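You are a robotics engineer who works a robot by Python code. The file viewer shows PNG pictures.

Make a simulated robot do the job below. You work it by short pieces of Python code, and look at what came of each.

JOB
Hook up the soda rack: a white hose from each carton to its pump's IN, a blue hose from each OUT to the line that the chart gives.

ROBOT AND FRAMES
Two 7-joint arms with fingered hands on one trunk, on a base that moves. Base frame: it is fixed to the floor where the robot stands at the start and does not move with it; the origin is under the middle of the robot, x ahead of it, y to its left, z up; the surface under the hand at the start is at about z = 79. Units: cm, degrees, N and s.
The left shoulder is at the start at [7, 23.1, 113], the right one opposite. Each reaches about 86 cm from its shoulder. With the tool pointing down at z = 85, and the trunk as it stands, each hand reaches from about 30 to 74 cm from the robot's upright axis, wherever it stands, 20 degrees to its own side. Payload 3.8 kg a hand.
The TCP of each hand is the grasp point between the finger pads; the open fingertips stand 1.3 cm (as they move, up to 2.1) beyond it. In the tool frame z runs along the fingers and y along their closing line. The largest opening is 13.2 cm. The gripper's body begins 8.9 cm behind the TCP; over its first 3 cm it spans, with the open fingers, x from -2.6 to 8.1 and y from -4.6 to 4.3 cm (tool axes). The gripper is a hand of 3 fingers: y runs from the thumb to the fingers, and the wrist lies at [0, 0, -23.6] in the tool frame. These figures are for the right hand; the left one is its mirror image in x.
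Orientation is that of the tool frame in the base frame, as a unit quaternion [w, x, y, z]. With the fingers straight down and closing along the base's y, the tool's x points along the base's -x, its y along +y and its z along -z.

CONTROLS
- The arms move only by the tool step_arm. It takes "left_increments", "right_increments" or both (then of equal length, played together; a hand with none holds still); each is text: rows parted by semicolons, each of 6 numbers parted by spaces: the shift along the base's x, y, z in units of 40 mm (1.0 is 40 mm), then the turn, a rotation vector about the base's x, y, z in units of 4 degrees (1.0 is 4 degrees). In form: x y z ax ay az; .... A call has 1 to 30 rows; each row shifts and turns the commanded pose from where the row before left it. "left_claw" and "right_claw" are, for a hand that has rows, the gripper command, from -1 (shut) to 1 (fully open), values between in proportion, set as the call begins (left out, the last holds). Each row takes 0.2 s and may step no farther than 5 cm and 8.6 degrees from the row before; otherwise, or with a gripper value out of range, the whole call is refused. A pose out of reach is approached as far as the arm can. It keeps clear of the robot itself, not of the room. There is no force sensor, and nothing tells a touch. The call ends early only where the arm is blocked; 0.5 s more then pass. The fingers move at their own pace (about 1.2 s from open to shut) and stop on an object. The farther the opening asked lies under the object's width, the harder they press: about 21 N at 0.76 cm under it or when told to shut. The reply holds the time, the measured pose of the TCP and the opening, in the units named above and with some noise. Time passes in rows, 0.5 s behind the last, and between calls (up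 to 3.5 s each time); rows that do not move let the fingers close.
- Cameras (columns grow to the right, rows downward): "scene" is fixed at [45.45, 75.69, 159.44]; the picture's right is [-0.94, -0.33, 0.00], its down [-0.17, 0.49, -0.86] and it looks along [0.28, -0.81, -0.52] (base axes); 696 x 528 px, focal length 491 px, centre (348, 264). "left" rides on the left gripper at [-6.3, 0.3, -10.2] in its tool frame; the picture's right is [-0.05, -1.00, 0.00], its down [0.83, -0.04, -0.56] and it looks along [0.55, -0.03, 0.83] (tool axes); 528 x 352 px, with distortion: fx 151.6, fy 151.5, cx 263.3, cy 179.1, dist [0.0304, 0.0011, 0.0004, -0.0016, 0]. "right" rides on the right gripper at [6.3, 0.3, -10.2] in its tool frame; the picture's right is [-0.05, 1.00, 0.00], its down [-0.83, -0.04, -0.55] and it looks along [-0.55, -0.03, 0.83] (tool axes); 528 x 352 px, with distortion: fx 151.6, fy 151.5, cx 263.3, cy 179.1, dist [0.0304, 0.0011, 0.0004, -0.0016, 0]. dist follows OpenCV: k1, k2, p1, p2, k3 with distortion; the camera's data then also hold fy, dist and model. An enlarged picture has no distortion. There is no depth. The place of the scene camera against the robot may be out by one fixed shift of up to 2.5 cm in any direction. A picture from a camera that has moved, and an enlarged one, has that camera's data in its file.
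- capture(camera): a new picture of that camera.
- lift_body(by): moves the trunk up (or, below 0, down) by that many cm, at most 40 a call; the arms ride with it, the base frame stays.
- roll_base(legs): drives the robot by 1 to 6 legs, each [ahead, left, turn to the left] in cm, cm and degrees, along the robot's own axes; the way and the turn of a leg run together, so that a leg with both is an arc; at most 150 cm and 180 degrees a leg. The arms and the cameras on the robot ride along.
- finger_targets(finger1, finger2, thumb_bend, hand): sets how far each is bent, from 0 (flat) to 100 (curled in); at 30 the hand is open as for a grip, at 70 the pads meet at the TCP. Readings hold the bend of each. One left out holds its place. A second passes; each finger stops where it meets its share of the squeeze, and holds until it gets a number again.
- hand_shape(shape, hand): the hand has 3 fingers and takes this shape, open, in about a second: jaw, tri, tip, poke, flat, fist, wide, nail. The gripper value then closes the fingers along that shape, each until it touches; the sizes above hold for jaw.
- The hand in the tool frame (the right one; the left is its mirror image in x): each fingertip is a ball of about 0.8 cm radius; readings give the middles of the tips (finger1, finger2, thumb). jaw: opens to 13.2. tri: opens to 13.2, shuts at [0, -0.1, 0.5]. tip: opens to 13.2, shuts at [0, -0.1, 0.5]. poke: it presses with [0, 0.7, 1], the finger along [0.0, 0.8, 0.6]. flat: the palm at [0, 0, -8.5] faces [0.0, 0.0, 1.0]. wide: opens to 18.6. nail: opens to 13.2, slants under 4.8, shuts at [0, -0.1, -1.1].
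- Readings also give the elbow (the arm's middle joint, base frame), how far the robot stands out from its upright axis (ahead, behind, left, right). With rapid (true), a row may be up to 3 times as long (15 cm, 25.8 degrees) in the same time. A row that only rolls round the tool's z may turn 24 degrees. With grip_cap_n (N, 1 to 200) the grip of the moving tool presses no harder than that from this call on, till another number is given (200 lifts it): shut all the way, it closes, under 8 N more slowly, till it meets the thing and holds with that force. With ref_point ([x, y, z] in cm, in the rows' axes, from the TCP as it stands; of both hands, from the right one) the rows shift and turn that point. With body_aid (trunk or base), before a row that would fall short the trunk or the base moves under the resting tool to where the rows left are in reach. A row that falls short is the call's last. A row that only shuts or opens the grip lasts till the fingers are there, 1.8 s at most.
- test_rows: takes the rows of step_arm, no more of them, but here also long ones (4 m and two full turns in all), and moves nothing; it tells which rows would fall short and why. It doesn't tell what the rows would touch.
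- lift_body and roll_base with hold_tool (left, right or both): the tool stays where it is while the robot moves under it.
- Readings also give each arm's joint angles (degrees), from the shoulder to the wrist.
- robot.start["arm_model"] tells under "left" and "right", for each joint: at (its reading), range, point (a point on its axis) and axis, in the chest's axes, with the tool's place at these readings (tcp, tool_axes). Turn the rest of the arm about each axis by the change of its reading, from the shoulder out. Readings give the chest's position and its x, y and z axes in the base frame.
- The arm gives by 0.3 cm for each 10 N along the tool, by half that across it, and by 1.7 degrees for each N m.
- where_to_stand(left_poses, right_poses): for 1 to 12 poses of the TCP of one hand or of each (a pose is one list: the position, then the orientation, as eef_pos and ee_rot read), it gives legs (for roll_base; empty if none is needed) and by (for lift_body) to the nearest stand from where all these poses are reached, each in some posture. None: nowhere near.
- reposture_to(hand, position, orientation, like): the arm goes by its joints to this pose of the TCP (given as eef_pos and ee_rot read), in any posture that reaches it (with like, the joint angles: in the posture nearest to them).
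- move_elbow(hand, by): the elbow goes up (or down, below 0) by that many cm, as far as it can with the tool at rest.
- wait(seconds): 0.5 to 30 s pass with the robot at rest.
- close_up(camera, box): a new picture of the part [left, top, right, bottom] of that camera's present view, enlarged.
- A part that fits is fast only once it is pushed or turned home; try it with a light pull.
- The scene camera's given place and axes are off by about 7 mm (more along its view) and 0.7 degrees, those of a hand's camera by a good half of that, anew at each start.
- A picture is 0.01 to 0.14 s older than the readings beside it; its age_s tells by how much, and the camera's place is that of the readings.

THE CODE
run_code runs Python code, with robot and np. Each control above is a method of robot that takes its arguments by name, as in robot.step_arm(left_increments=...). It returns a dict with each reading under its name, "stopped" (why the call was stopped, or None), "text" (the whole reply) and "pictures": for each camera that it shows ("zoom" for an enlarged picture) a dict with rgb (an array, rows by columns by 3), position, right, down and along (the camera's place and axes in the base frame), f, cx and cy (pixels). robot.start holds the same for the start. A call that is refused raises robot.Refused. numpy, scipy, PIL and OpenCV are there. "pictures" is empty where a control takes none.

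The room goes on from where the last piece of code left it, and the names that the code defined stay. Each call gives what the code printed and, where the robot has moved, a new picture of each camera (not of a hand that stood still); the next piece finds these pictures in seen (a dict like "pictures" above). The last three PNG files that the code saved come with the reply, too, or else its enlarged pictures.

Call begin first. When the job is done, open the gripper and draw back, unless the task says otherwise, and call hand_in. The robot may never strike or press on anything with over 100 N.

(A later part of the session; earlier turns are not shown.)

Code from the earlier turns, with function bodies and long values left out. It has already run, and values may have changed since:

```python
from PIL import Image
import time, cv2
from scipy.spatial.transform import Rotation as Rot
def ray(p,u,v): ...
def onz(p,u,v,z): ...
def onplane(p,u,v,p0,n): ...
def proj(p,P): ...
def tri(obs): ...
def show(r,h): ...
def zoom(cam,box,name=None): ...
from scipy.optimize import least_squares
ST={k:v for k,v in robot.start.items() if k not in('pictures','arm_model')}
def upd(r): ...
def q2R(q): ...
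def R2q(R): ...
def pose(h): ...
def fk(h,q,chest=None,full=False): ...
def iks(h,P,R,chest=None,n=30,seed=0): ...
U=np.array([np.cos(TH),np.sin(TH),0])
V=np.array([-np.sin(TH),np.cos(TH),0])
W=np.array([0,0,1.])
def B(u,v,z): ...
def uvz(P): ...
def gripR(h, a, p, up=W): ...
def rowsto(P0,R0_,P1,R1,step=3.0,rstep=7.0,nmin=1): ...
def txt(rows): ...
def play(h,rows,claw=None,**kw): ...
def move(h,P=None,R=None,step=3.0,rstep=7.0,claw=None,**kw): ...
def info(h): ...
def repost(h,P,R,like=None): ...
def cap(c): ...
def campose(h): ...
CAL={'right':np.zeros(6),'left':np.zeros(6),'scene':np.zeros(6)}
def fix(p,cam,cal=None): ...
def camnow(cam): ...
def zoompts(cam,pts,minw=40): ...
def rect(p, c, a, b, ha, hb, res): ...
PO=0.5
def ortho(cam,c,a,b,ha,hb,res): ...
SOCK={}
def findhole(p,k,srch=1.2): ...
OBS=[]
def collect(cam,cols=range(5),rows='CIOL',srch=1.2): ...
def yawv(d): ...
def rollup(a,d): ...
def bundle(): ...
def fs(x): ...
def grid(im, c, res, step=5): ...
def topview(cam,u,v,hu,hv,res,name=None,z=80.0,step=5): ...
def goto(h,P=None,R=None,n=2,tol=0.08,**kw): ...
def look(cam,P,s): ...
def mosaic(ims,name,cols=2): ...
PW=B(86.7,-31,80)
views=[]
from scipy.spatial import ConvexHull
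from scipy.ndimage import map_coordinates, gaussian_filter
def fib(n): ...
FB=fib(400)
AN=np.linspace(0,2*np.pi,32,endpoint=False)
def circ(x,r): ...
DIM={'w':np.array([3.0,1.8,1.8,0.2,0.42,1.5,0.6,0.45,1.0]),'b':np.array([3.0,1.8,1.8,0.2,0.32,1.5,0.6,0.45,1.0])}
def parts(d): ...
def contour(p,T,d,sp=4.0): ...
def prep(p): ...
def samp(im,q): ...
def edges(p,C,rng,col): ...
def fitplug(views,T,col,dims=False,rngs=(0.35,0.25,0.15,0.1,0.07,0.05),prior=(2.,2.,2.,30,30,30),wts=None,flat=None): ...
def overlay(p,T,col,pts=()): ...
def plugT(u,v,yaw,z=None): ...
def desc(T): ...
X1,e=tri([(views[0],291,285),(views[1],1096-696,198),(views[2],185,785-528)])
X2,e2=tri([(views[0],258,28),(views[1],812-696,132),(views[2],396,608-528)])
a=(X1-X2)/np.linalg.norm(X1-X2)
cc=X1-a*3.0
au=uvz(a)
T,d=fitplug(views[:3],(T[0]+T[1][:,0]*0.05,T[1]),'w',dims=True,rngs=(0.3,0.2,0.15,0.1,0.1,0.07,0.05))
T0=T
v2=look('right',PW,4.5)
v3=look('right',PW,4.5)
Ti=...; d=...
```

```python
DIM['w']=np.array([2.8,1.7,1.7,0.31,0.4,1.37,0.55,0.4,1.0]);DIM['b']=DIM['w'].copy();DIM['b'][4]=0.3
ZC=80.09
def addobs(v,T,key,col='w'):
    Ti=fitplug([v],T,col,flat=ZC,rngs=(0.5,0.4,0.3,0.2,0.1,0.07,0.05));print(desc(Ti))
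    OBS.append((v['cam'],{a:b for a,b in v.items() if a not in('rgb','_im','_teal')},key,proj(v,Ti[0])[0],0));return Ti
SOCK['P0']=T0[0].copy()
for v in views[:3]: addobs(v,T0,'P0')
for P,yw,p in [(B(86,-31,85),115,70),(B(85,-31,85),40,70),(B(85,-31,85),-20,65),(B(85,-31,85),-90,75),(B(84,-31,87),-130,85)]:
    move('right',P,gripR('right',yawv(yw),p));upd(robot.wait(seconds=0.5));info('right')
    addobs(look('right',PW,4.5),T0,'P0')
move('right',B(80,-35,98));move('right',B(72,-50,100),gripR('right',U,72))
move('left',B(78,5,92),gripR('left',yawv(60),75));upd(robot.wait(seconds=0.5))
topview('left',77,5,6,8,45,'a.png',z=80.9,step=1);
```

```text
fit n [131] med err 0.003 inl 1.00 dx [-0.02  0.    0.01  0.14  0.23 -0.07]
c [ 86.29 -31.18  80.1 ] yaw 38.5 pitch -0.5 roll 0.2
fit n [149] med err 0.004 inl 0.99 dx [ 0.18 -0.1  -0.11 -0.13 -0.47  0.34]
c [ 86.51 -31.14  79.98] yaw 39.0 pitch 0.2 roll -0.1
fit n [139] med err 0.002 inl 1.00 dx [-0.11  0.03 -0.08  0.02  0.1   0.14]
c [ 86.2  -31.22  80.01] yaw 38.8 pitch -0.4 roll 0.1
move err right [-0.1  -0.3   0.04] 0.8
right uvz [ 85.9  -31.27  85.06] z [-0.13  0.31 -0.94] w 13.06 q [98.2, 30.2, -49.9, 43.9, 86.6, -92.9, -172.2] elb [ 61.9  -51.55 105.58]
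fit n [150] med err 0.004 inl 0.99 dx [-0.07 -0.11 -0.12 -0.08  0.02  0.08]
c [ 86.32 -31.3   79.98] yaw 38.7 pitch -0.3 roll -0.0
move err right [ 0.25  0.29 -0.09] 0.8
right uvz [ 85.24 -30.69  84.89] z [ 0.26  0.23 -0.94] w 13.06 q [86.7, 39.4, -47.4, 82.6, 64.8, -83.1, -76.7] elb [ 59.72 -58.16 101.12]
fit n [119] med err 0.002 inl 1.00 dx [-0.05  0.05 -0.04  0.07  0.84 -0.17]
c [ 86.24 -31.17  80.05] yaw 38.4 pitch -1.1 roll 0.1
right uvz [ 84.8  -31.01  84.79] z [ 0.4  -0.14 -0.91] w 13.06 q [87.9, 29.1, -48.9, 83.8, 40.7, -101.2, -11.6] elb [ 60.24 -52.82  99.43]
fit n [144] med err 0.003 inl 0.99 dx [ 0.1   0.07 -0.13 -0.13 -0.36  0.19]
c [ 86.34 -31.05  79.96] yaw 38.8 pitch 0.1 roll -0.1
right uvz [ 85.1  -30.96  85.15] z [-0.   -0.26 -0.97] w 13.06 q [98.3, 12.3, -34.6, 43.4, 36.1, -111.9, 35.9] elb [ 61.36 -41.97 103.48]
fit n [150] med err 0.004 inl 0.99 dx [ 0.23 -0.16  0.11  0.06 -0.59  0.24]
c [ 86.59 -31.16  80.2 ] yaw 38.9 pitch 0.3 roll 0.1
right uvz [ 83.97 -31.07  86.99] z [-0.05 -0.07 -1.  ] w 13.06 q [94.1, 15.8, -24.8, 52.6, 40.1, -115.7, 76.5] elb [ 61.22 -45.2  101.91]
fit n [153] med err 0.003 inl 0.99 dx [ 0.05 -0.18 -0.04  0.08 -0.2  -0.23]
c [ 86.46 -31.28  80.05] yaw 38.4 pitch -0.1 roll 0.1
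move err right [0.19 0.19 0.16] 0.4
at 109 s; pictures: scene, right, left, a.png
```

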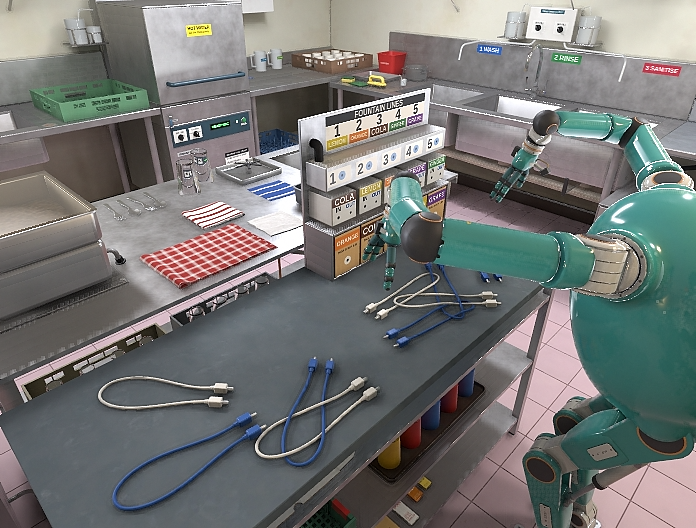

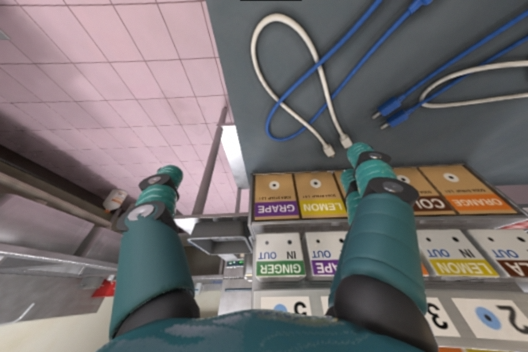

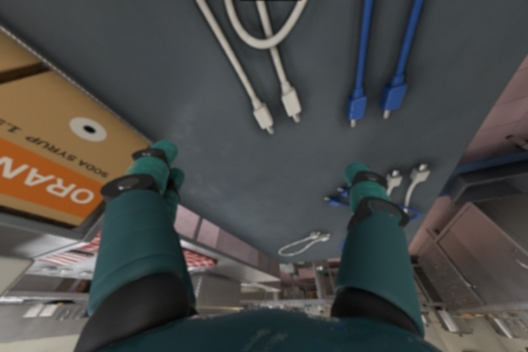

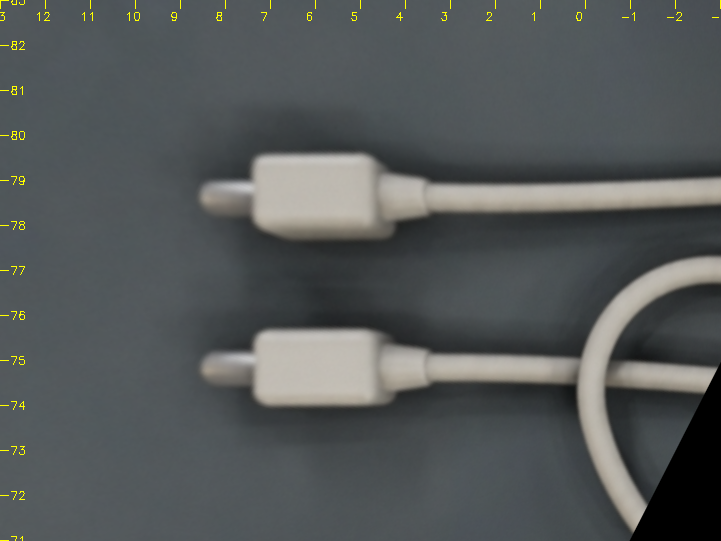

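```python
T1=plugT(78.7,6.0,90);SOCK['P1']=T1[0].copy()
for P,yw,p in [(B(78,5,86),90,75),(B(78,5,85),40,70),(B(78,5,85),-20,70),(B(78,5,85),-90,75),(B(78,5,85),10,85)]:
    move('left',P,gripR('left',yawv(yw),p));upd(robot.wait(seconds=0.5));info('left')
    addobs(look('left',T1[0],4.5),T1,'P1')
move('left',B(76,5,95),gripR('left',yawv(30),75))
c,S,e=bundle();print(c)
for k in sorted(S): print(k,uvz(S[k]),end='; ')
print([round(x,1) for x,o in zip(e,OBS) if o[2][0]=='P'])
Image.new('RGB',(8,8)).save('a.png')
```

```text
left uvz [78.04  5.25 86.07] z [ 0.    0.26 -0.97] w 13.19 q [103.7, 66.7, -81.6, 90.7, 85.0, -91.0, 47.1] elb [ 55.67  18.33 113.68]
fit n [127] med err 0.006 inl 1.00 dx [ 0.21 -0.02 -0.01 -0.21  1.4   0.46]
c [78.72  6.21 80.08] yaw 90.5 pitch -1.4 roll -0.2
left uvz [77.92  5.03 85.03] z [ 0.26  0.22 -0.94] w 13.19 q [102.1, 74.6, -83.9, 107.0, 72.7, -78.4, 9.4] elb [ 52.48  21.93 114.19]
fit n [135] med err 0.003 inl 1.00 dx [ 0.2  -0.07 -0.13 -0.    0.99  0.03]
c [78.77  6.2  79.96] yaw 90.0 pitch -1.0 roll -0.0
left uvz [78.01  5.02 84.93] z [ 0.32 -0.11 -0.94] w 13.19 q [96.1, 84.7, -81.9, 107.2, 83.8, -56.4, -61.9] elb [ 47.92  25.49 115.11]
fit n [159] med err 0.003 inl 0.99 dx [ 0.31 -0.2  -0.22 -0.02  0.25  0.4 ]
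c [78.9   6.31 79.87] yaw 90.4 pitch -0.2 roll -0.0
left uvz [78.09  4.91 84.98] z [ 0.   -0.26 -0.97] w 13.19 q [98.0, 77.4, -79.7, 85.7, 110.3, -71.7, -153.2] elb [ 51.28  23.04 113.24]
fit n [125] med err 0.003 inl 1.00 dx [ 0.29 -0.16 -0.2   0.29 -0.19  0.47]
c [78.86  6.29 79.89] yaw 90.5 pitch 0.2 roll 0.3
left uvz [77.97  5.11 85.11] z [ 0.08  0.01 -1.  ] w 13.19 q [104.8, 75.6, -86.9, 95.2, 93.6, -73.1, -37.5] elb [ 52.56  21.98 115.33]
fit n [151] med err 0.003 inl 1.00 dx [ 0.32 -0.12 -0.09  0.16  0.71  0.22]
c [78.82  6.32 80.  ] yaw 90.2 pitch -0.7 roll 0.2
res [0.76 1.26 2.16]
{'right': array([ 0.15,  0.04, -0.07, -0.15, -0.12,  0.01]), 'left': array([-0.1 ,  0.2 ,  0.14,  0.18,  0.18,  0.2 ]), 'scene': array([-0.,  0.,  0.,  0.,  0., -0.])}
C0 [96.91 -2.88 83.87]; C1 [ 96.98 -14.06  83.81]; C2 [ 97.02 -25.25  83.81]; C3 [ 97.05 -36.45  83.79]; C4 [ 97.06 -47.66  83.8 ]; I0 [98.25 -0.37 98.41]; I1 [ 98.29 -11.57  98.39]; I2 [ 98.28 -22.77  98.41]; I3 [ 98.29 -33.99  98.43]; I4 [ 98.22 -45.18  98.47]; L0 [ 99.78  -3.38 110.02]; L1 [ 99.83 -14.58 110.  ]; L2 [ 99.85 -25.76 110.  ]; L3 [ 99.93 -37.   110.02]; L4 [ 99.82 -48.2  110.  ]; O0 [98.27 -5.37 98.4 ]; O1 [ 98.22 -16.57  98.42]; O2 [ 98.46 -27.76  98.37]; O3 [ 98.31 -38.98  98.44]; O4 [ 98.24 -50.16  98.47]; P0 [ 86.39 -31.21  79.96]; P1 [78.82  6.29 79.92]; [np.float64(0.1), np.float64(1.0), np.float64(1.4), np.float64(0.5), np.float64(0.4), np.float64(1.3), np.float64(2.2), np.float64(0.6), np.float64(1.1), np.float64(1.1), np.float64(0.4), np.float64(0.4), np.float64(0.7)]
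at 124 s; pictures: scene, left, a.png
```

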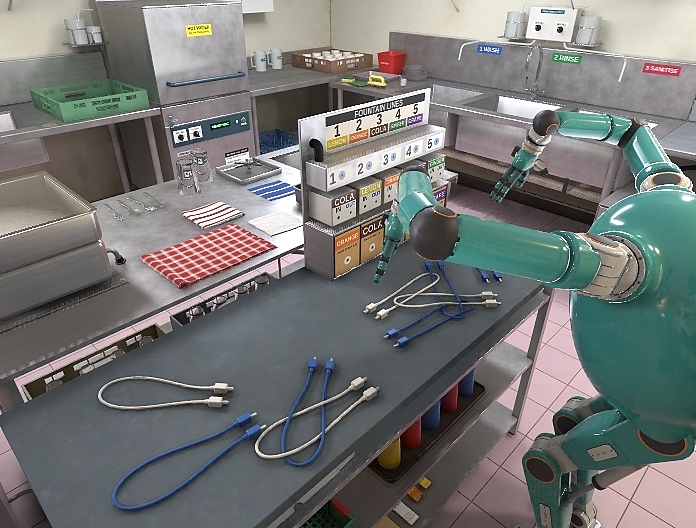

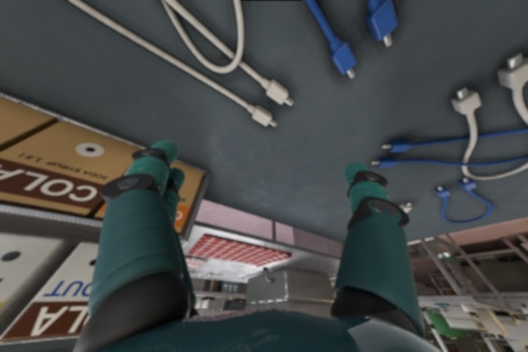

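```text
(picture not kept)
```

```python
CAL['right']=c['right'];CAL['left']=c['left'];ZC=79.95
SOCK.pop('P0');SOCK.pop('P1')
def clawfor(w): return w/6.6-1
move('right',B(72,-30,95),gripR('right',yawv(90),90),claw=clawfor(2.3))
move('left',B(72,-12,92),gripR('left',yawv(-90),60));upd(robot.wait(seconds=0.5))
info('left');info('right');print(ST['right_fingertips'])
P,R=pose('right')
im,xs,ys,p=ortho('left',P-R[:,2]*5,R[:,1],R[:,2],8,8,45)
for k in range(-8,9):
    x=int((k+8)*45);cv2.line(im,(x,0),(x,720),(255,255,0) if k==0 else (120,120,0),1);cv2.line(im,(0,x),(720,x),(255,255,0) if k==5 else (120,120,0),1)
Image.fromarray(im).save('a.png')
```

```text
left uvz [ 71.89 -12.1   91.84] z [ 0.   -0.5  -0.86] w 13.19 q [104.8, 76.7, -77.0, 107.5, 116.7, -60.1, -132.1] elb [ 52.26  22.21 114.96]
right uvz [ 72.13 -30.    95.05] z [ 0.   -0.01 -1.  ] w 2.36 q [112.5, 46.4, -66.6, 95.3, 96.1, -98.4, -105.8] elb [ 61.33 -57.15 114.37]
[[1.17, 1.9, 0.45], [-1.16, 1.9, 0.46], [0.06, -2.08, 0.43]]
at 132 s; pictures: scene, right, left, a.png
```

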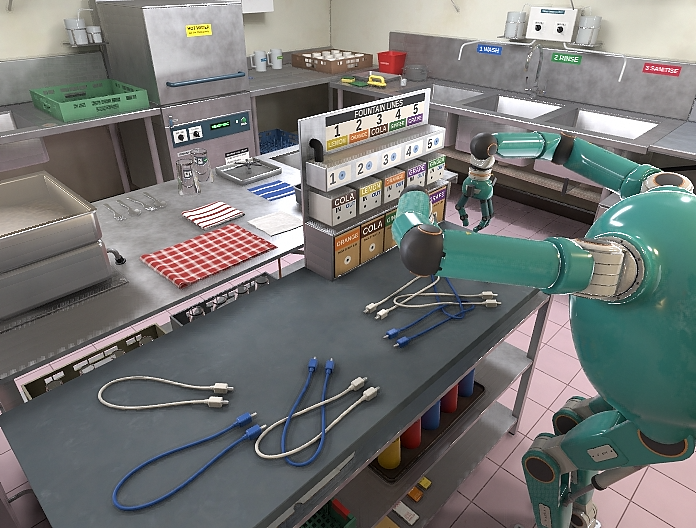

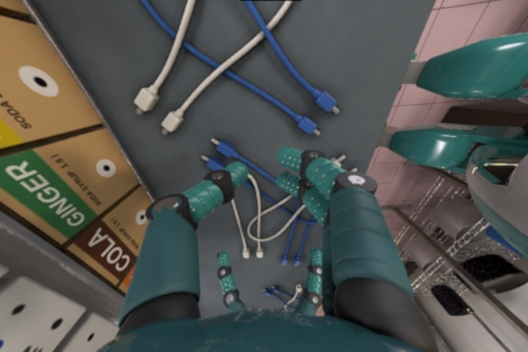

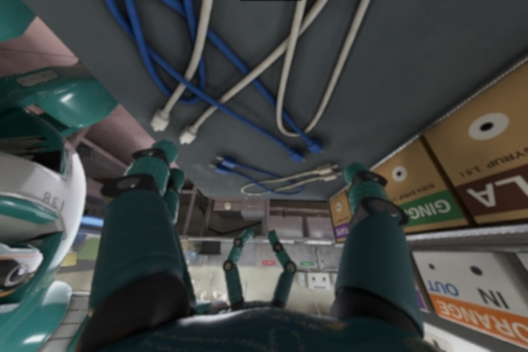

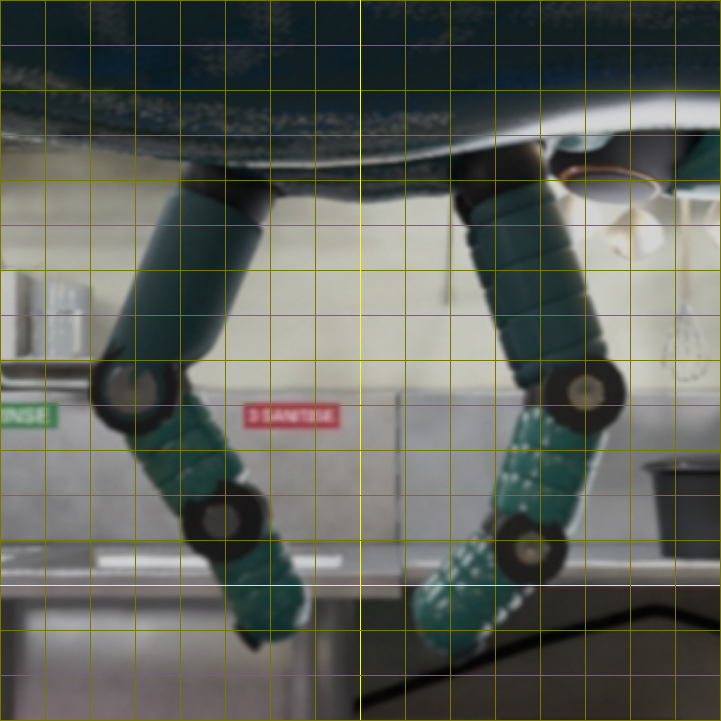

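```python
sc=fix(seen['scene'],'scene');rb=uvz([*ST['robot x, y, heading'][:2],0]);print(rb)
for n,uv,dv in [('knee',(521,462),12),('kneeR',(552,420),-12),('belly',(572,330),5),('belly2',(590,390),5)]:
    print(n,uvz(onplane(sc,*uv,B(0,rb[1]+dv,0),V)))
print(uvz(onz(sc,400,397,79.1)),uvz(onz(sc,562,263,79.1)))
for h,k in (('right','C4'),('right','C2'),('right','L3'),('left','C0'),('left','L2')):
    print(h,k,robot.where_to_stand(**{h+'_poses':[[*map(float,SOCK[k]-U*1.5),*R2q(gripR(h,U,75))]]})['text'])
```

```text
[ 22.39 -24.96   0.  ]
knee [ 36.23 -12.96  36.26]
kneeR [ 37.38 -36.96  33.51]
belly [ 34.97 -19.96  81.83]
belly2 [ 26.75 -19.96  66.89]
[53.05 25.54 79.1 ] [ 52.48 -54.89  79.1 ]
right C4 legs: [[0.0, 0.0, 30.0]]
by: 0.0
right C2 legs: [[0.0, 0.0, 30.0]]
by: -10.0
right L3 legs: [[0.0, 0.0, 60.0]]
by: 0.0
left C0 legs: [[0.0, 0.0, -30.0]]
by: 0.0
left L2 legs: [[0.0, 0.0, -60.0]]
by: 0.0
at 132 s; pictures: scene
```

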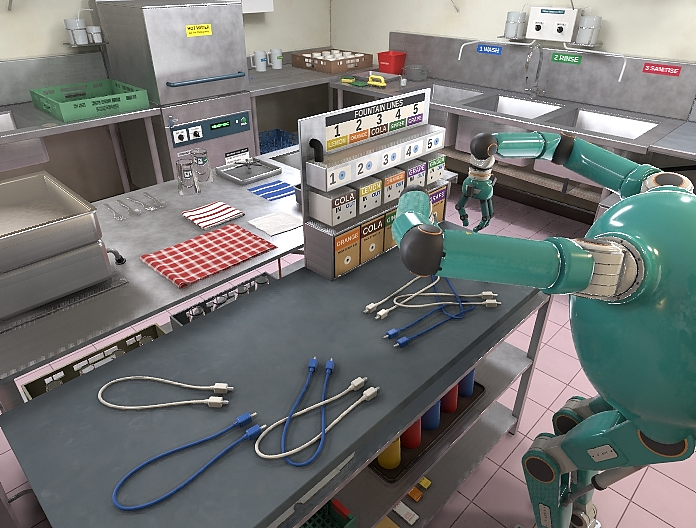

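```python
move('left',B(68,2,100),gripR('left',U,75));move('right',B(68,-50,100),gripR('right',U,75))
r=upd(robot.roll_base(legs=[[9,0,0]]));print(r['stopped'],uvz([*ST['robot x, y, heading'][:2],0]),ST['robot x, y, heading']);info('left');info('right')
def test(h,P,R):
    P0,R0_=pose(h);rows=[np.r_[(np.array(P)-P0)/4,np.degrees(Rot.from_matrix(R@R0_.T).as_rotvec())/4]]
    return robot.test_rows(**{h+'_increments':txt(rows)})['text']
for h,k in (('right','C4'),('right','C2'),('right','I2'),('right','I4'),('right','L3'),('right','L4'),('right','L2'),('left','C0'),('left','L2')):
    print(h,k,test(h,SOCK[k]-U*1.5,gripR(h,U,75)))
```

```text
stopped in leg 1: the robot was blocked (the scanner: something stands in the base's way); the commanded pose is now the measured one [ 23.88 -24.65   0.  ] [11.23, -32.43, -24.7]
left uvz [69.53  2.1  99.98] z [ 0.25  0.   -0.97] w 13.19 q [122.1, 93.4, -80.1, 125.3, 98.8, -83.1, -30.6] elb [ 45.49  25.9  121.53]
right uvz [ 69.36 -50.09  99.74] z [ 0.26 -0.   -0.97] w 2.37 q [104.4, 88.8, -58.0, 125.7, 96.2, -90.2, -26.7] elb [ 48.08 -75.52 117.75]
right C4 every row is in reach
right fingertips at the last pose, as now bent (base frame): [[66.3, -81.4, 83.1], [68.4, -82.4, 83.7], [65.6, -85.5, 83.5]]
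right C2 every row is in reach
right fingertips at the last pose, as now bent (base frame): [[75.7, -61.1, 83.1], [77.8, -62.1, 83.7], [75.0, -65.2, 83.5]]
right I2 right hand would fall short: row 1 (row 1: the arm is stretched; short by 2.7 cm and 0.0 degrees; no clear posture reaches the last pose from here; it does with the base 10.0 cm ahead and 0.0 to the left; it does with the tool turned by [10.0, -28.0, 5.0] degrees about the base axes; with body_aid the robot looks for a place from which the rows are in reach)
right fingertips at the last pose, as now bent (base frame): [[77.9, -59.4, 97.7], [80.0, -60.4, 98.3], [77.2, -63.5, 98.1]]
right I4 every row is in reach
right fingertips at the last pose, as now bent (base frame): [[68.4, -79.7, 97.7], [70.5, -80.7, 98.4], [67.8, -83.8, 98.1]]
right L3 right hand would fall short: row 1 (row 1: the arm is stretched; short by 2.8 cm and 0.0 degrees; no clear posture reaches the last pose from here; it does with the base 10.0 cm ahead and 0.0 to the left; it does with the tool turned by [10.0, -28.0, 5.0] degrees about the base axes; with body_aid the robot looks for a place from which the rows are in reach)
right fingertips at the last pose, as now bent (base frame): [[73.3, -72.9, 109.3], [75.4, -73.9, 109.9], [72.6, -77.0, 109.7]]
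right L4 right hand would fall short: row 1 (row 1: the arm is stretched; short by 1.8 cm and 0.0 degrees; no clear posture reaches the last pose from here; it does with the base 10.0 cm ahead and 0.0 to the left; it does with the tool turned by [-6.0, -14.0, 0.0] degrees about the base axes; with body_aid the robot looks for a place from which the rows are in reach)
right fingertips at the last pose, as now bent (base frame): [[68.6, -83.1, 109.3], [70.7, -84.0, 109.9], [67.9, -87.2, 109.7]]
right L2 right hand would fall short: row 1 (row 1: the arm is stretched; short by 6.0 cm and 0.0 degrees; no clear posture reaches the last pose from here; it does with the base 20.0 cm ahead and 0.0 to the left; it does with the tool turned by [10.0, -28.0, 5.0] degrees about the base axes; with body_aid the robot looks for a place from which the rows are in reach)
right fingertips at the last pose, as now bent (base frame): [[78.0, -62.8, 109.3], [80.1, -63.7, 109.9], [77.4, -66.9, 109.7]]
left C0 every row is in reach
left fingertips at the last pose, as now bent (base frame): [[81.1, -49.2, 83.0], [83.2, -50.1, 83.6], [88.4, -36.1, 83.4]]
left L2 left hand would fall short: row 1 (row 1: the arm is stretched; short by 6.5 cm and 0.0 degrees; no clear posture reaches the last pose from here; it does with the base 20.0 cm ahead and 0.0 to the left; it does with the tool turned by [-13.0, -27.0, 0.0] degrees about the base axes; with body_aid the robot looks for a place from which the rows are in reach)
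left fingertips at the last pose, as now bent (base frame): [[74.0, -71.1, 109.2], [76.1, -72.1, 109.8], [81.3, -58.1, 109.6]]
at 141 s; pictures: scene, right, left
```

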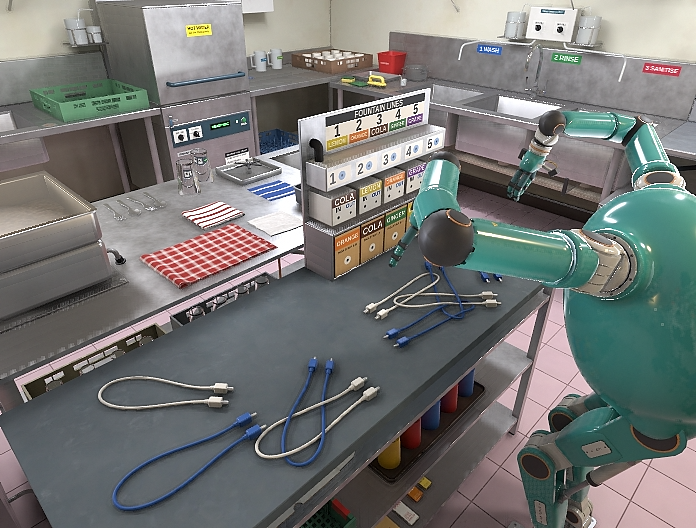

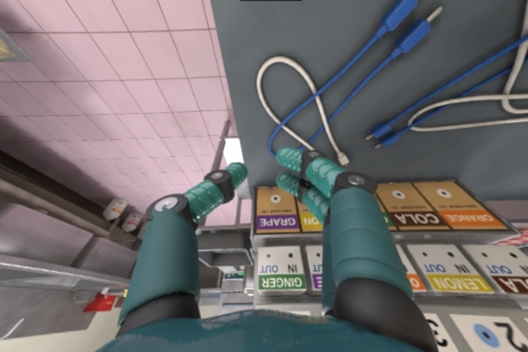

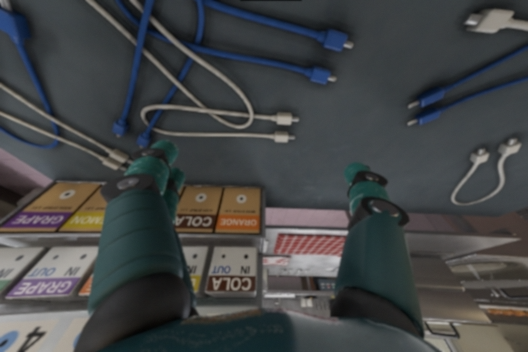

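```python
PIT=75
def grasppose(h,T,xo=-0.6,zo=0.28,p=None,yo=0.0):
    p=PIT if p is None else p
    c,Rp=T;R=gripR(h,Rp[:,0],p,Rp[:,2]);M=c+Rp[:,0]*xo+Rp[:,2]*zo
    return M-R[:,2]*0.47+R[:,1]*yo,R
def settle(t=0.5): return upd(robot.wait(seconds=t))
def rot180(im): return np.ascontiguousarray(im[::-1,::-1])
def hover(h,T,col,up=3.0,w=2.5,flat=True,far=True):
    P,R=grasppose(h,T)
    if far: move(h,P+W*9,R,claw=clawfor(w))
    move(h,P+W*up,R,step=2,claw=clawfor(w));settle()
    v=look(h,T[0],4.5)
    T=fitplug([v],T,col,flat=ZC if flat else None,rngs=(0.6,0.5,0.3,0.2,0.1,0.07,0.05));print(desc(T));info(h)
    return T,rot180(overlay(v,T,col))
T,im=hover('right',plugT(86.39,-31.2,38.6),'w')
P,R=grasppose('right',T,yo=0.12)
goto('right',P+W*1.8,R);goto('right',P+W*0.3,R,step=0.5,n=0);settle()
v=look('right',T[0],6);print(ST['right_fingertips'],uvz(pose('right')[0]-P))
mosaic([im,rot180(overlay(v,T,'w')),look('scene',T[0],8)['rgb']],'a.png')
```

```text
fit n [120] med err 0.004 inl 1.00 dx [-0.03  0.07  0.19  0.    1.38  0.01]
c [ 86.32 -31.17  80.14] yaw 38.6 pitch -1.4 roll 0.0
right uvz [ 85.78 -31.73  83.6 ] z [ 0.2   0.16 -0.97] w 2.44 q [99.4, 45.3, -68.8, 80.9, 79.7, -74.8, -71.2] elb [ 62.49 -58.73 107.3 ]
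[[1.21, 2.01, 0.4], [-1.21, 1.95, 0.4], [0.06, -2.08, 0.43]] [-0.   -0.11  0.35]
at 148 s; pictures: scene, right, a.png
```

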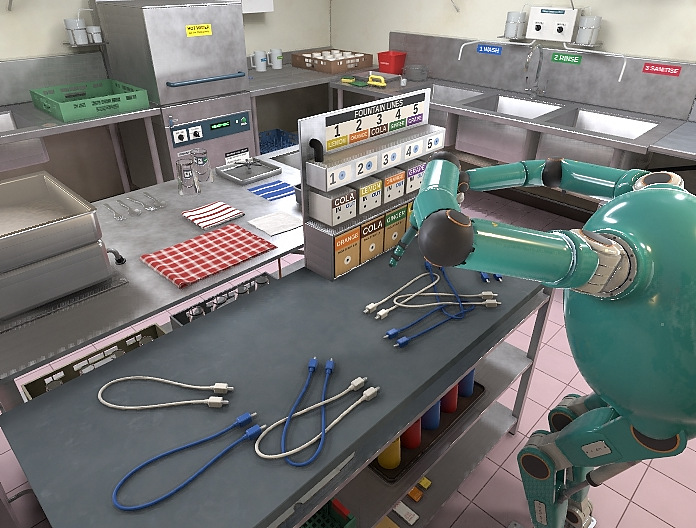

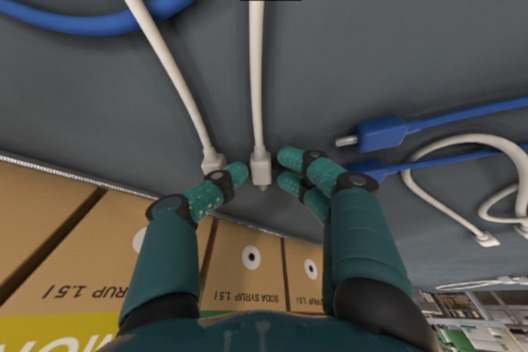

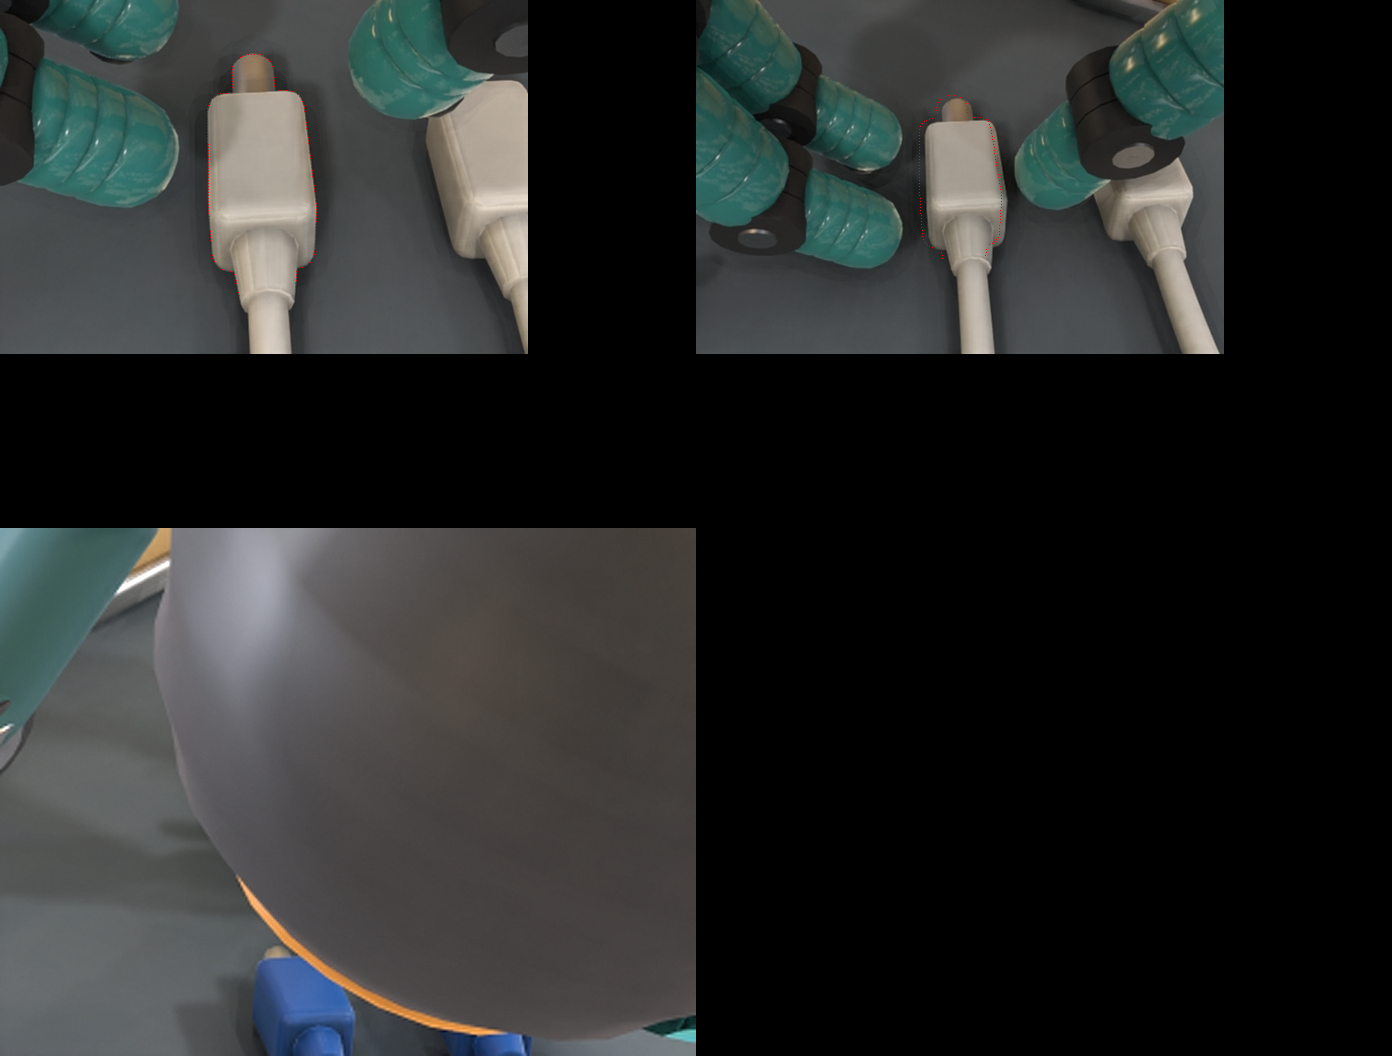

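```python
def shift(h,d,step=0.5,claw=None,**kw):
    d=np.array(d,float);n=max(1,int(np.ceil(np.linalg.norm(d)/step-1e-6)))
    return play(h,[np.r_[d/n/4,0,0,0]]*n,claw,**kw)
def grip(h,c,**kw):
    r=play(h,[np.zeros(6)],c,**kw);print('w',ST[h+'_gripper_width'],ST[h+'_fingertips']);return r
def totool(h,T):
    P,R=pose(h);return R.T@(T[0]-P),R.T@T[1]
def toworld(h,G):
    P,R=pose(h);return P+R@G[0],R@G[1]
def gdesc(h,G):
    R=gripR(h,U,PIT);return desc((R@G[0]-R[:,2]*0.47,R@G[1]))
shift('right',-W*0.35)
G=totool('right',T)
grip('right',-1);settle()
v1=look('right',T[0],4.5)
shift('right',W*4,step=0.8);settle();print(ST['right_gripper_width'],ST['right_fingertips'])
v2=look('right',toworld('right',G)[0],4.5)
Th=fitplug([v2],toworld('right',G),'w',rngs=(0.5,0.4,0.3,0.2,0.1,0.07,0.05));G=totool('right',Th);print(gdesc('right',G))
mosaic([rot180(v1['rgb']),rot180(overlay(v2,Th,'w'))],'a.png')
```

```text
w 1.07 [[1.19, 1.23, 0.57], [-1.19, 1.26, 0.42], [0.03, -1.43, 0.43]]
1.1 [[1.2, 1.09, 0.54], [-1.19, 1.26, 0.42], [-0.09, -1.4, 0.29]]
fit n [62] med err 0.004 inl 1.00 dx [ 0.18  0.02  0.1  -3.13 -2.47 -7.78]
c [ 0.74 -0.05 -0.28] yaw -7.5 pitch 2.5 roll -2.8
at 152 s; pictures: scene, right, a.png
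```

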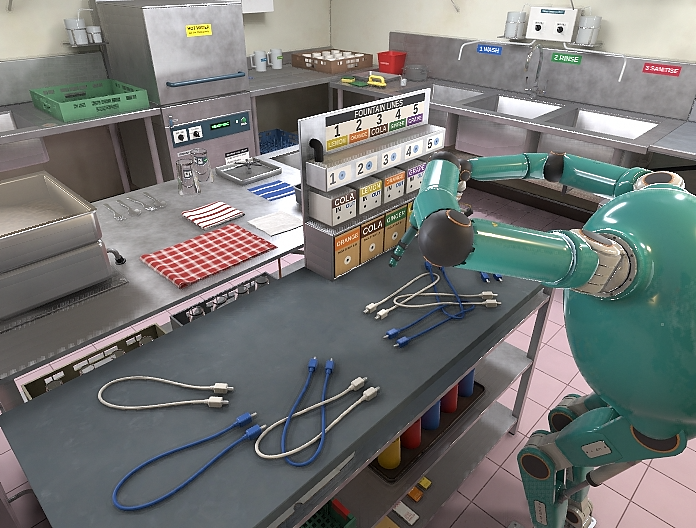

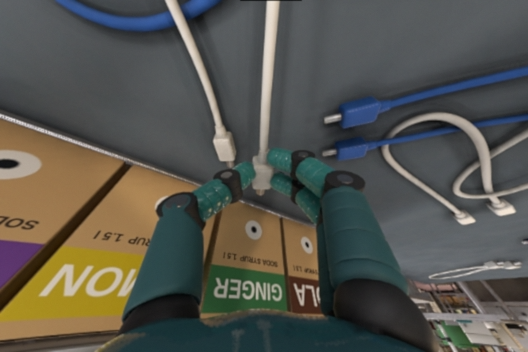

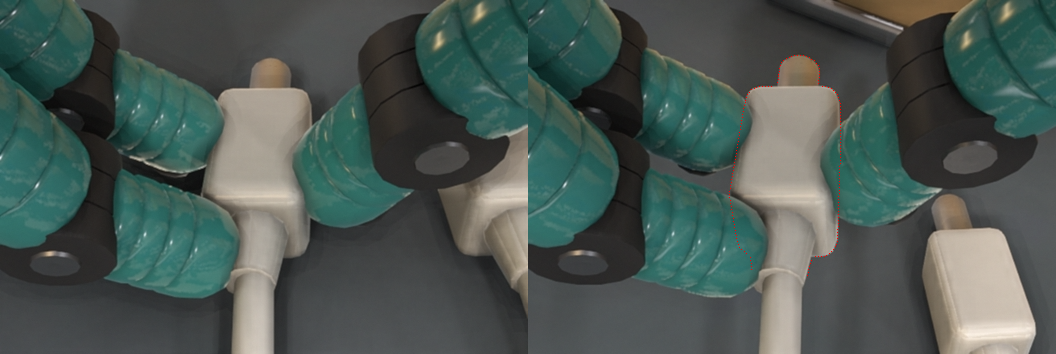

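```python
TIP=1.4+1.37
def plugpose(h,G,S,d,roll=0,a=None):
    # tool pose which puts the pin tip d cm before S, pin along U, hand upright (or rolled)
    a=U if a is None else a
    R=gripR(h,a,PIT,rollup(a,roll));ax=R@G[1][:,0];cr=np.cross(ax,a)
    R=Rot.from_rotvec(cr/max(np.linalg.norm(cr),1e-9)*np.arccos(np.clip(ax@a,-1,1))).as_matrix()@R
    return S-a*(TIP+d)-R@G[0],R
GG={'right':G}
P,R=plugpose('right',G,SOCK['C4'],3.0)
move('right',P-U*4+W*3,R,step=2);goto('right',P,R,step=1.5);info('right')
Pl,Rl=B(84,-33,88),gripR('left',yawv(-55),55)
print(test('left',Pl,Rl))
```

```text
goto err right [-0.    0.28 -0.02] 0.3
right uvz [ 90.44 -47.41  84.57] z [ 0.22  0.04 -0.98] w 1.1 q [97.6, 55.8, -68.2, 72.3, 81.2, -76.9, -58.9] elb [ 59.94 -64.41 108.64]
every row is in reach
left fingertips at the last pose, as now bent (base frame): [[54.6, -66.0, 86.9], [54.9, -67.9, 88.2], [69.4, -64.3, 87.6]]
at 157 s; pictures: scene, right
```

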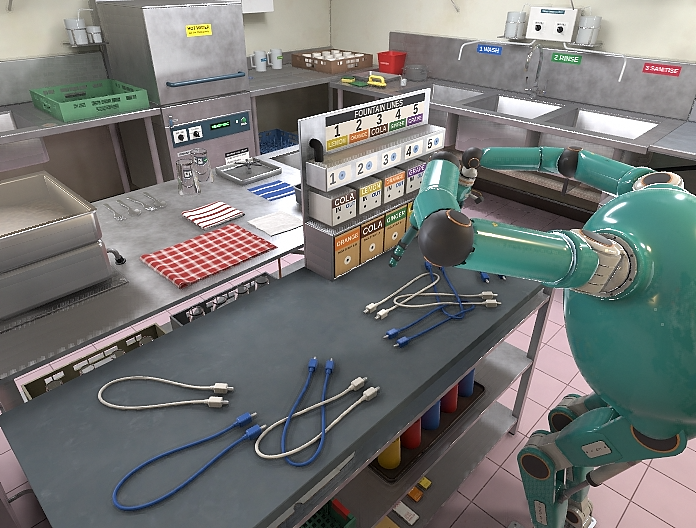

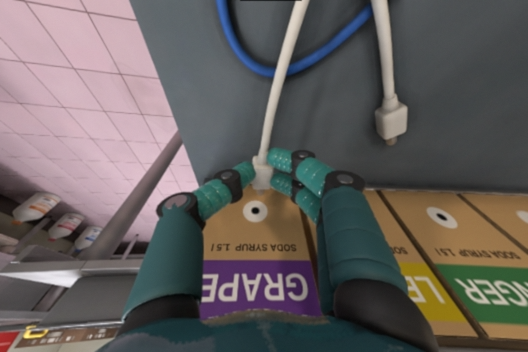

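```python
move('left',B(84,-20,94),gripR('left',yawv(-85),70));move('left',B(87,-31,85.5));settle();info('left')
def measure(h,k,col,other=None,name='a.png',upd_G=True,prior=(0.3,0.3,0.3,5,5,5),rngs=(0.3,0.2,0.1,0.07,0.05)):
    T=toworld(h,GG[h]);S=SOCK[k];mid=(T[0]+S)/2
    v=look(h,mid,max(4.0,np.linalg.norm(T[0]-S)*0.6+1.2))
    T=fitplug([v],T,col,rngs=rngs,prior=prior)
    if upd_G: GG[h]=totool(h,T)
    f=findhole(v,k,0.6);Sx=f[1] if f is not None else None
    tip=T[0]+T[1][:,0]*TIP
    print('grip',gdesc(h,GG[h]),'| world',desc(T));print('hole seen',None if Sx is None else uvz(Sx-S),'hole-tip',uvz((S if Sx is None else Sx)-tip))
    ims=[rot180(overlay(v,T,col,[S if Sx is None else Sx,tip]))];vs=[v]
    if other:
        v2=look(other,mid,4.5 if other!='scene' else 7);f2=findhole(v2,k,0.6);S2=f2[1] if f2 is not None else None
        print('other hole',None if S2 is None else uvz(S2-S))
        if S2 is not None: v2=dict(v2);v2['position']=v2['position']+((S if Sx is None else Sx)-S2)
        im=overlay(v2,T,col,[S if Sx is None else Sx,tip]);ims.append(rot180(im) if other!='scene' else im);vs.append(v2)
    if name: mosaic(ims,name)
    return T,(S if Sx is None else Sx),vs
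T,Sx,vs=measure('right','C4','w','left')
T2=fitplug(vs,T,'w',rngs=(0.3,0.2,0.1,0.07,0.05));print(desc(T2),uvz(Sx-T2[0]-T2[1][:,0]*TIP))
mosaic([rot180(overlay(v,T2,'w',[Sx])) for v in vs],'b.png')
```

```text
left uvz [ 86.91 -31.06  85.51] z [ 0.03 -0.34 -0.94] w 13.19 q [110.0, 25.7, -77.1, 50.2, 103.2, -70.5, -129.8] elb [ 64.08  -2.9  109.72]
fit n [26] med err 0.004 inl 0.96 dx [ 0.18 -0.06  0.07 -0.25 -0.32  0.37]
grip c [ 0.91 -0.13 -0.21] yaw -7.1 pitch 2.8 roll -3.0 | world c [ 91.35 -47.38  83.74] yaw 0.6 pitch 0.4 roll -2.9
hole seen [-0.   -0.1   0.19] hole-tip [ 2.92 -0.38  0.25]
other hole [ 0.   -0.15  0.01]
fit n [24, 67] med err 0.009 inl 0.79 dx [-0.1  -0.02  0.03 -2.19 -1.67 -0.22]
c [ 91.25 -47.39  83.76] yaw 0.5 pitch 2.1 roll -5.1 [ 3.02 -0.36  0.14]
at 162 s; pictures: scene, left, a.png, b.png
```

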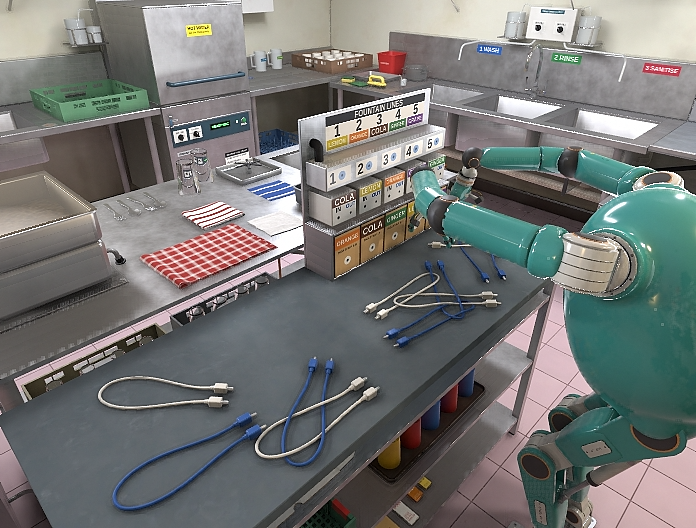

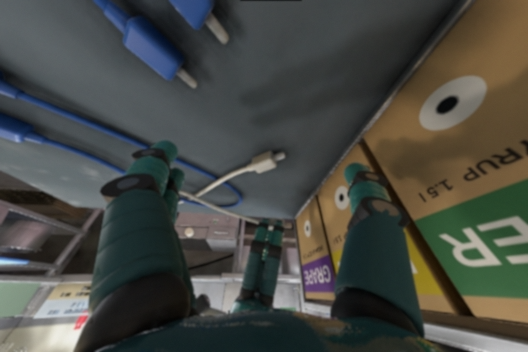

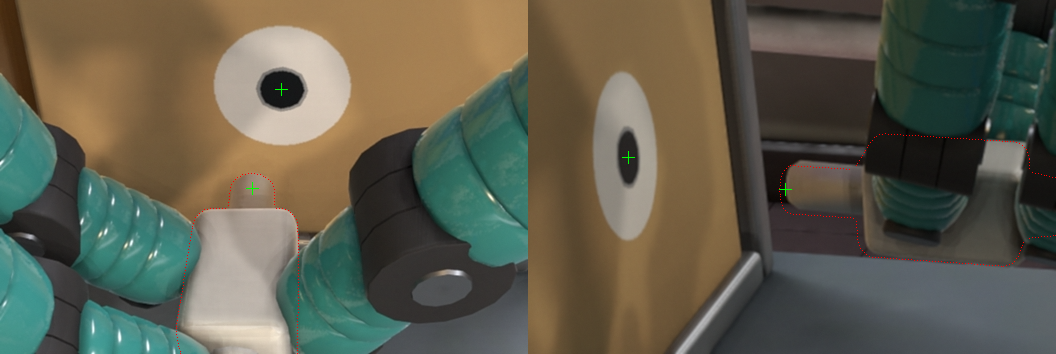

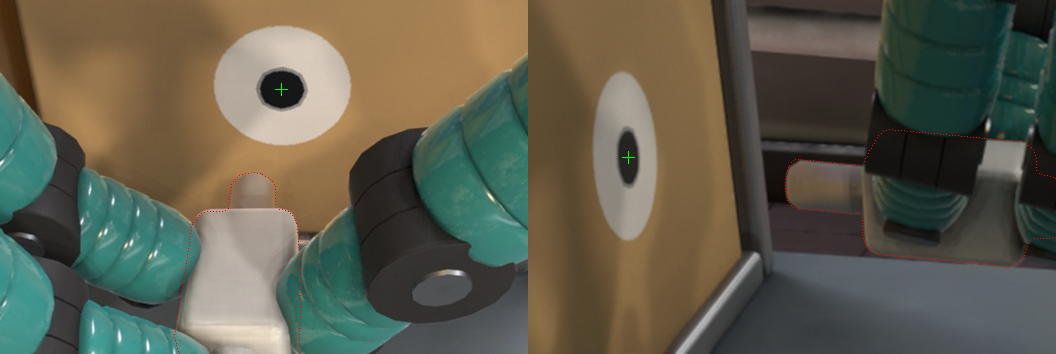

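```python
def prep(p):
    if '_lab' not in p:
        im=gaussian_filter(p['rgb'].astype(np.float32),(0.9,0.9,0));p['_im']=im
        r,g,b=im[...,0],im[...,1],im[...,2]
        p['_teal']=((g>r*1.3+4)&(g>b*0.85)).astype(np.float32)
        p['_lab']=cv2.cvtColor(np.ascontiguousarray(im/255),cv2.COLOR_RGB2Lab)
    return p['_lab']
def edges(p,C,rng,col):
    im=prep(p);H,Wd=im.shape[:2];s=np.arange(-rng-2,rng+2.01,0.5);q=C[:,None,3:5]+s[None,:,None]*C[:,None,5:7]
    tn=np.stack([-C[:,6],C[:,5]],1)[:,None,:]
    v=np.stack([sum(samp(im[...,i],q+tn*k) for k in(-1.5,0,1.5))/3 for i in range(3)],-1);te=samp(p['_teal'],q)
    d=v[:,:-6]-v[:,6:];sc=s[3:-3];body=(C[:,7:8]!=1)
    dL=np.where(d[...,0]>0,d[...,0],0.6*d[...,0])
    if col=='b':
        gb=np.maximum(-d[...,2],0)*1.3+0.15*np.abs(dL)
        g=np.where(body,gb,np.sqrt(dL**2+2*d[...,1]**2+2*d[...,2]**2))
    else: g=np.sqrt(dL**2+2*d[...,1]**2+2*d[...,2]**2)
    gw=g*np.exp(-0.5*(sc/(rng*0.9))**2);i=gw.argmax(1);ar=np.arange(len(C))
    for _ in range(3):
        ii=np.clip(i,1,len(sc)-2);i=np.where(g[ar,ii+1]>g[ar,ii],ii+1,np.where(g[ar,ii-1]>g[ar,ii],ii-1,ii))
    ii=np.clip(i,1,len(sc)-2);a,b,c=g[ar,ii-1],g[ar,ii],g[ar,ii+1];dd=np.clip(0.5*(a-c)/np.minimum(a-2*b+c,-1e-6),-1,1)*0.5
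    ok=(g[ar,i]>2.5)&(i>0)&(i<len(sc)-1)&(C[:,3]>3)&(C[:,3]<Wd-3)&(C[:,4]>3)&(C[:,4]<H-3)
    mid=len(s)//2;ok&=te[:,max(mid-8,0):mid+9].mean(1)<0.25
    return C[:,3:5]+(sc[i]+dd)[:,None]*C[:,5:7],ok
Tq,d=fitplug([views[0]],T0,'w',dims=True,flat=79.97);print(desc(Tq),d.round(3))
for vv in ([vs[0]],vs):
    T2=fitplug(vv,T,'w',rngs=(0.2,0.1,0.07,0.05));print(desc(T2),uvz(Sx-T2[0]-T2[1][:,0]*TIP))
GG['right']=totool('right',T2)
shift('right',B(1.0,-0.36,0.14));settle()
T,Sx,vs=measure('right','C4','w','left')
T2=fitplug(vs,T,'w',rngs=(0.2,0.1,0.07,0.05));print(desc(T2),uvz(Sx-T2[0]-T2[1][:,0]*TIP))
```

```text
fit n [130] med err 0.002 inl 1.00 dx [ 0.05 -0.01 -0.12 -0.18 -0.24 -0.08]
c [ 86.35 -31.14  79.97] yaw 38.5 pitch -0.0 roll -0.1 [2.81 1.71 1.75 0.33 0.4  1.36 0.56 0.4  1.  ]
fit n [46] med err 0.005 inl 1.00 dx [ 0.13  0.01 -0.11 -0.48 -0.06 -0.45]
c [ 91.49 -47.37  83.62] yaw 0.1 pitch 0.5 roll -3.4 [ 2.78 -0.37  0.36]
fit n [44, 95] med err 0.010 inl 0.84 dx [-0.11 -0.02  0.02 -1.76 -1.51 -0.31]
c [ 91.24 -47.39  83.75] yaw 0.4 pitch 1.9 roll -4.7 [ 3.03 -0.36  0.16]
fit n [47] med err 0.004 inl 0.96 dx [ 0.12  0.03 -0.12  1.01  1.5  -0.06]
grip c [ 0.93 -0.13 -0.31] yaw -7.5 pitch 2.9 roll -3.7 | world c [ 92.35 -47.69  83.83] yaw 0.2 pitch 0.4 roll -3.6
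hole seen [-0.   -0.11  0.1 ] hole-tip [ 1.92 -0.06  0.07]
other hole [-0.   -0.14  0.02]
fit n [47, 87] med err 0.007 inl 0.94 dx [-0.06 -0.    0.   -1.08 -1.46 -0.24]
c [ 92.29 -47.7   83.83] yaw 0.1 pitch 1.9 roll -4.7 [ 1.98 -0.05 -0.  ]
at 163 s; pictures: scene, right, a.png
```

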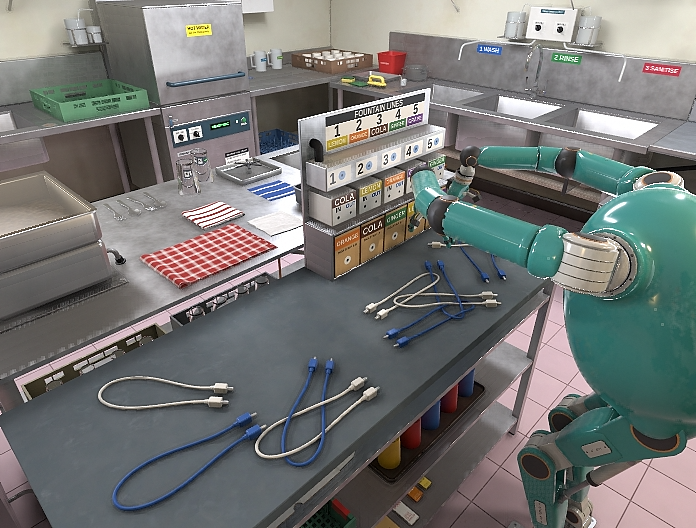

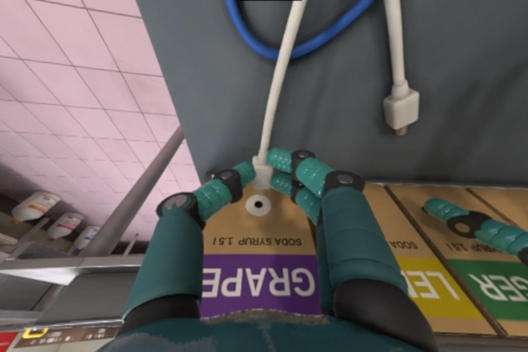

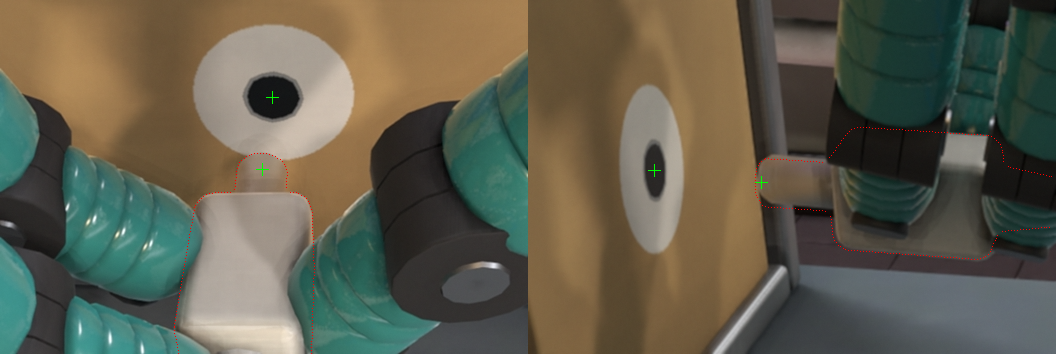

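```python
GG['right']=totool('right',T2)
def adv(h,d,step=0.25):
    P0=pose(h)[0];r=shift(h,d,step);settle();print('asked',uvz(d),'got',uvz(pose(h)[0]-P0),'w',ST[h+'_gripper_width'])
ims=[]
adv('right',B(1.7,-0.05,0),0.4)
ims+=[rot180(look(c_,SOCK['C4']-U*1.2,4)['rgb']) for c_ in('right','left')]
adv('right',B(0.8,0,0),0.2)
ims+=[rot180(look(c_,SOCK['C4']-U*1.2,4)['rgb']) for c_ in('right','left')]
mosaic(ims,'a.png')
```

```text
asked [ 1.7  -0.05  0.  ] got [ 1.79 -0.16 -0.14] w 1.1
asked [ 0.8 -0.   0. ] got [0.71 0.1  0.23] w 1.1
at 167 s; pictures: scene, right, a.png
```

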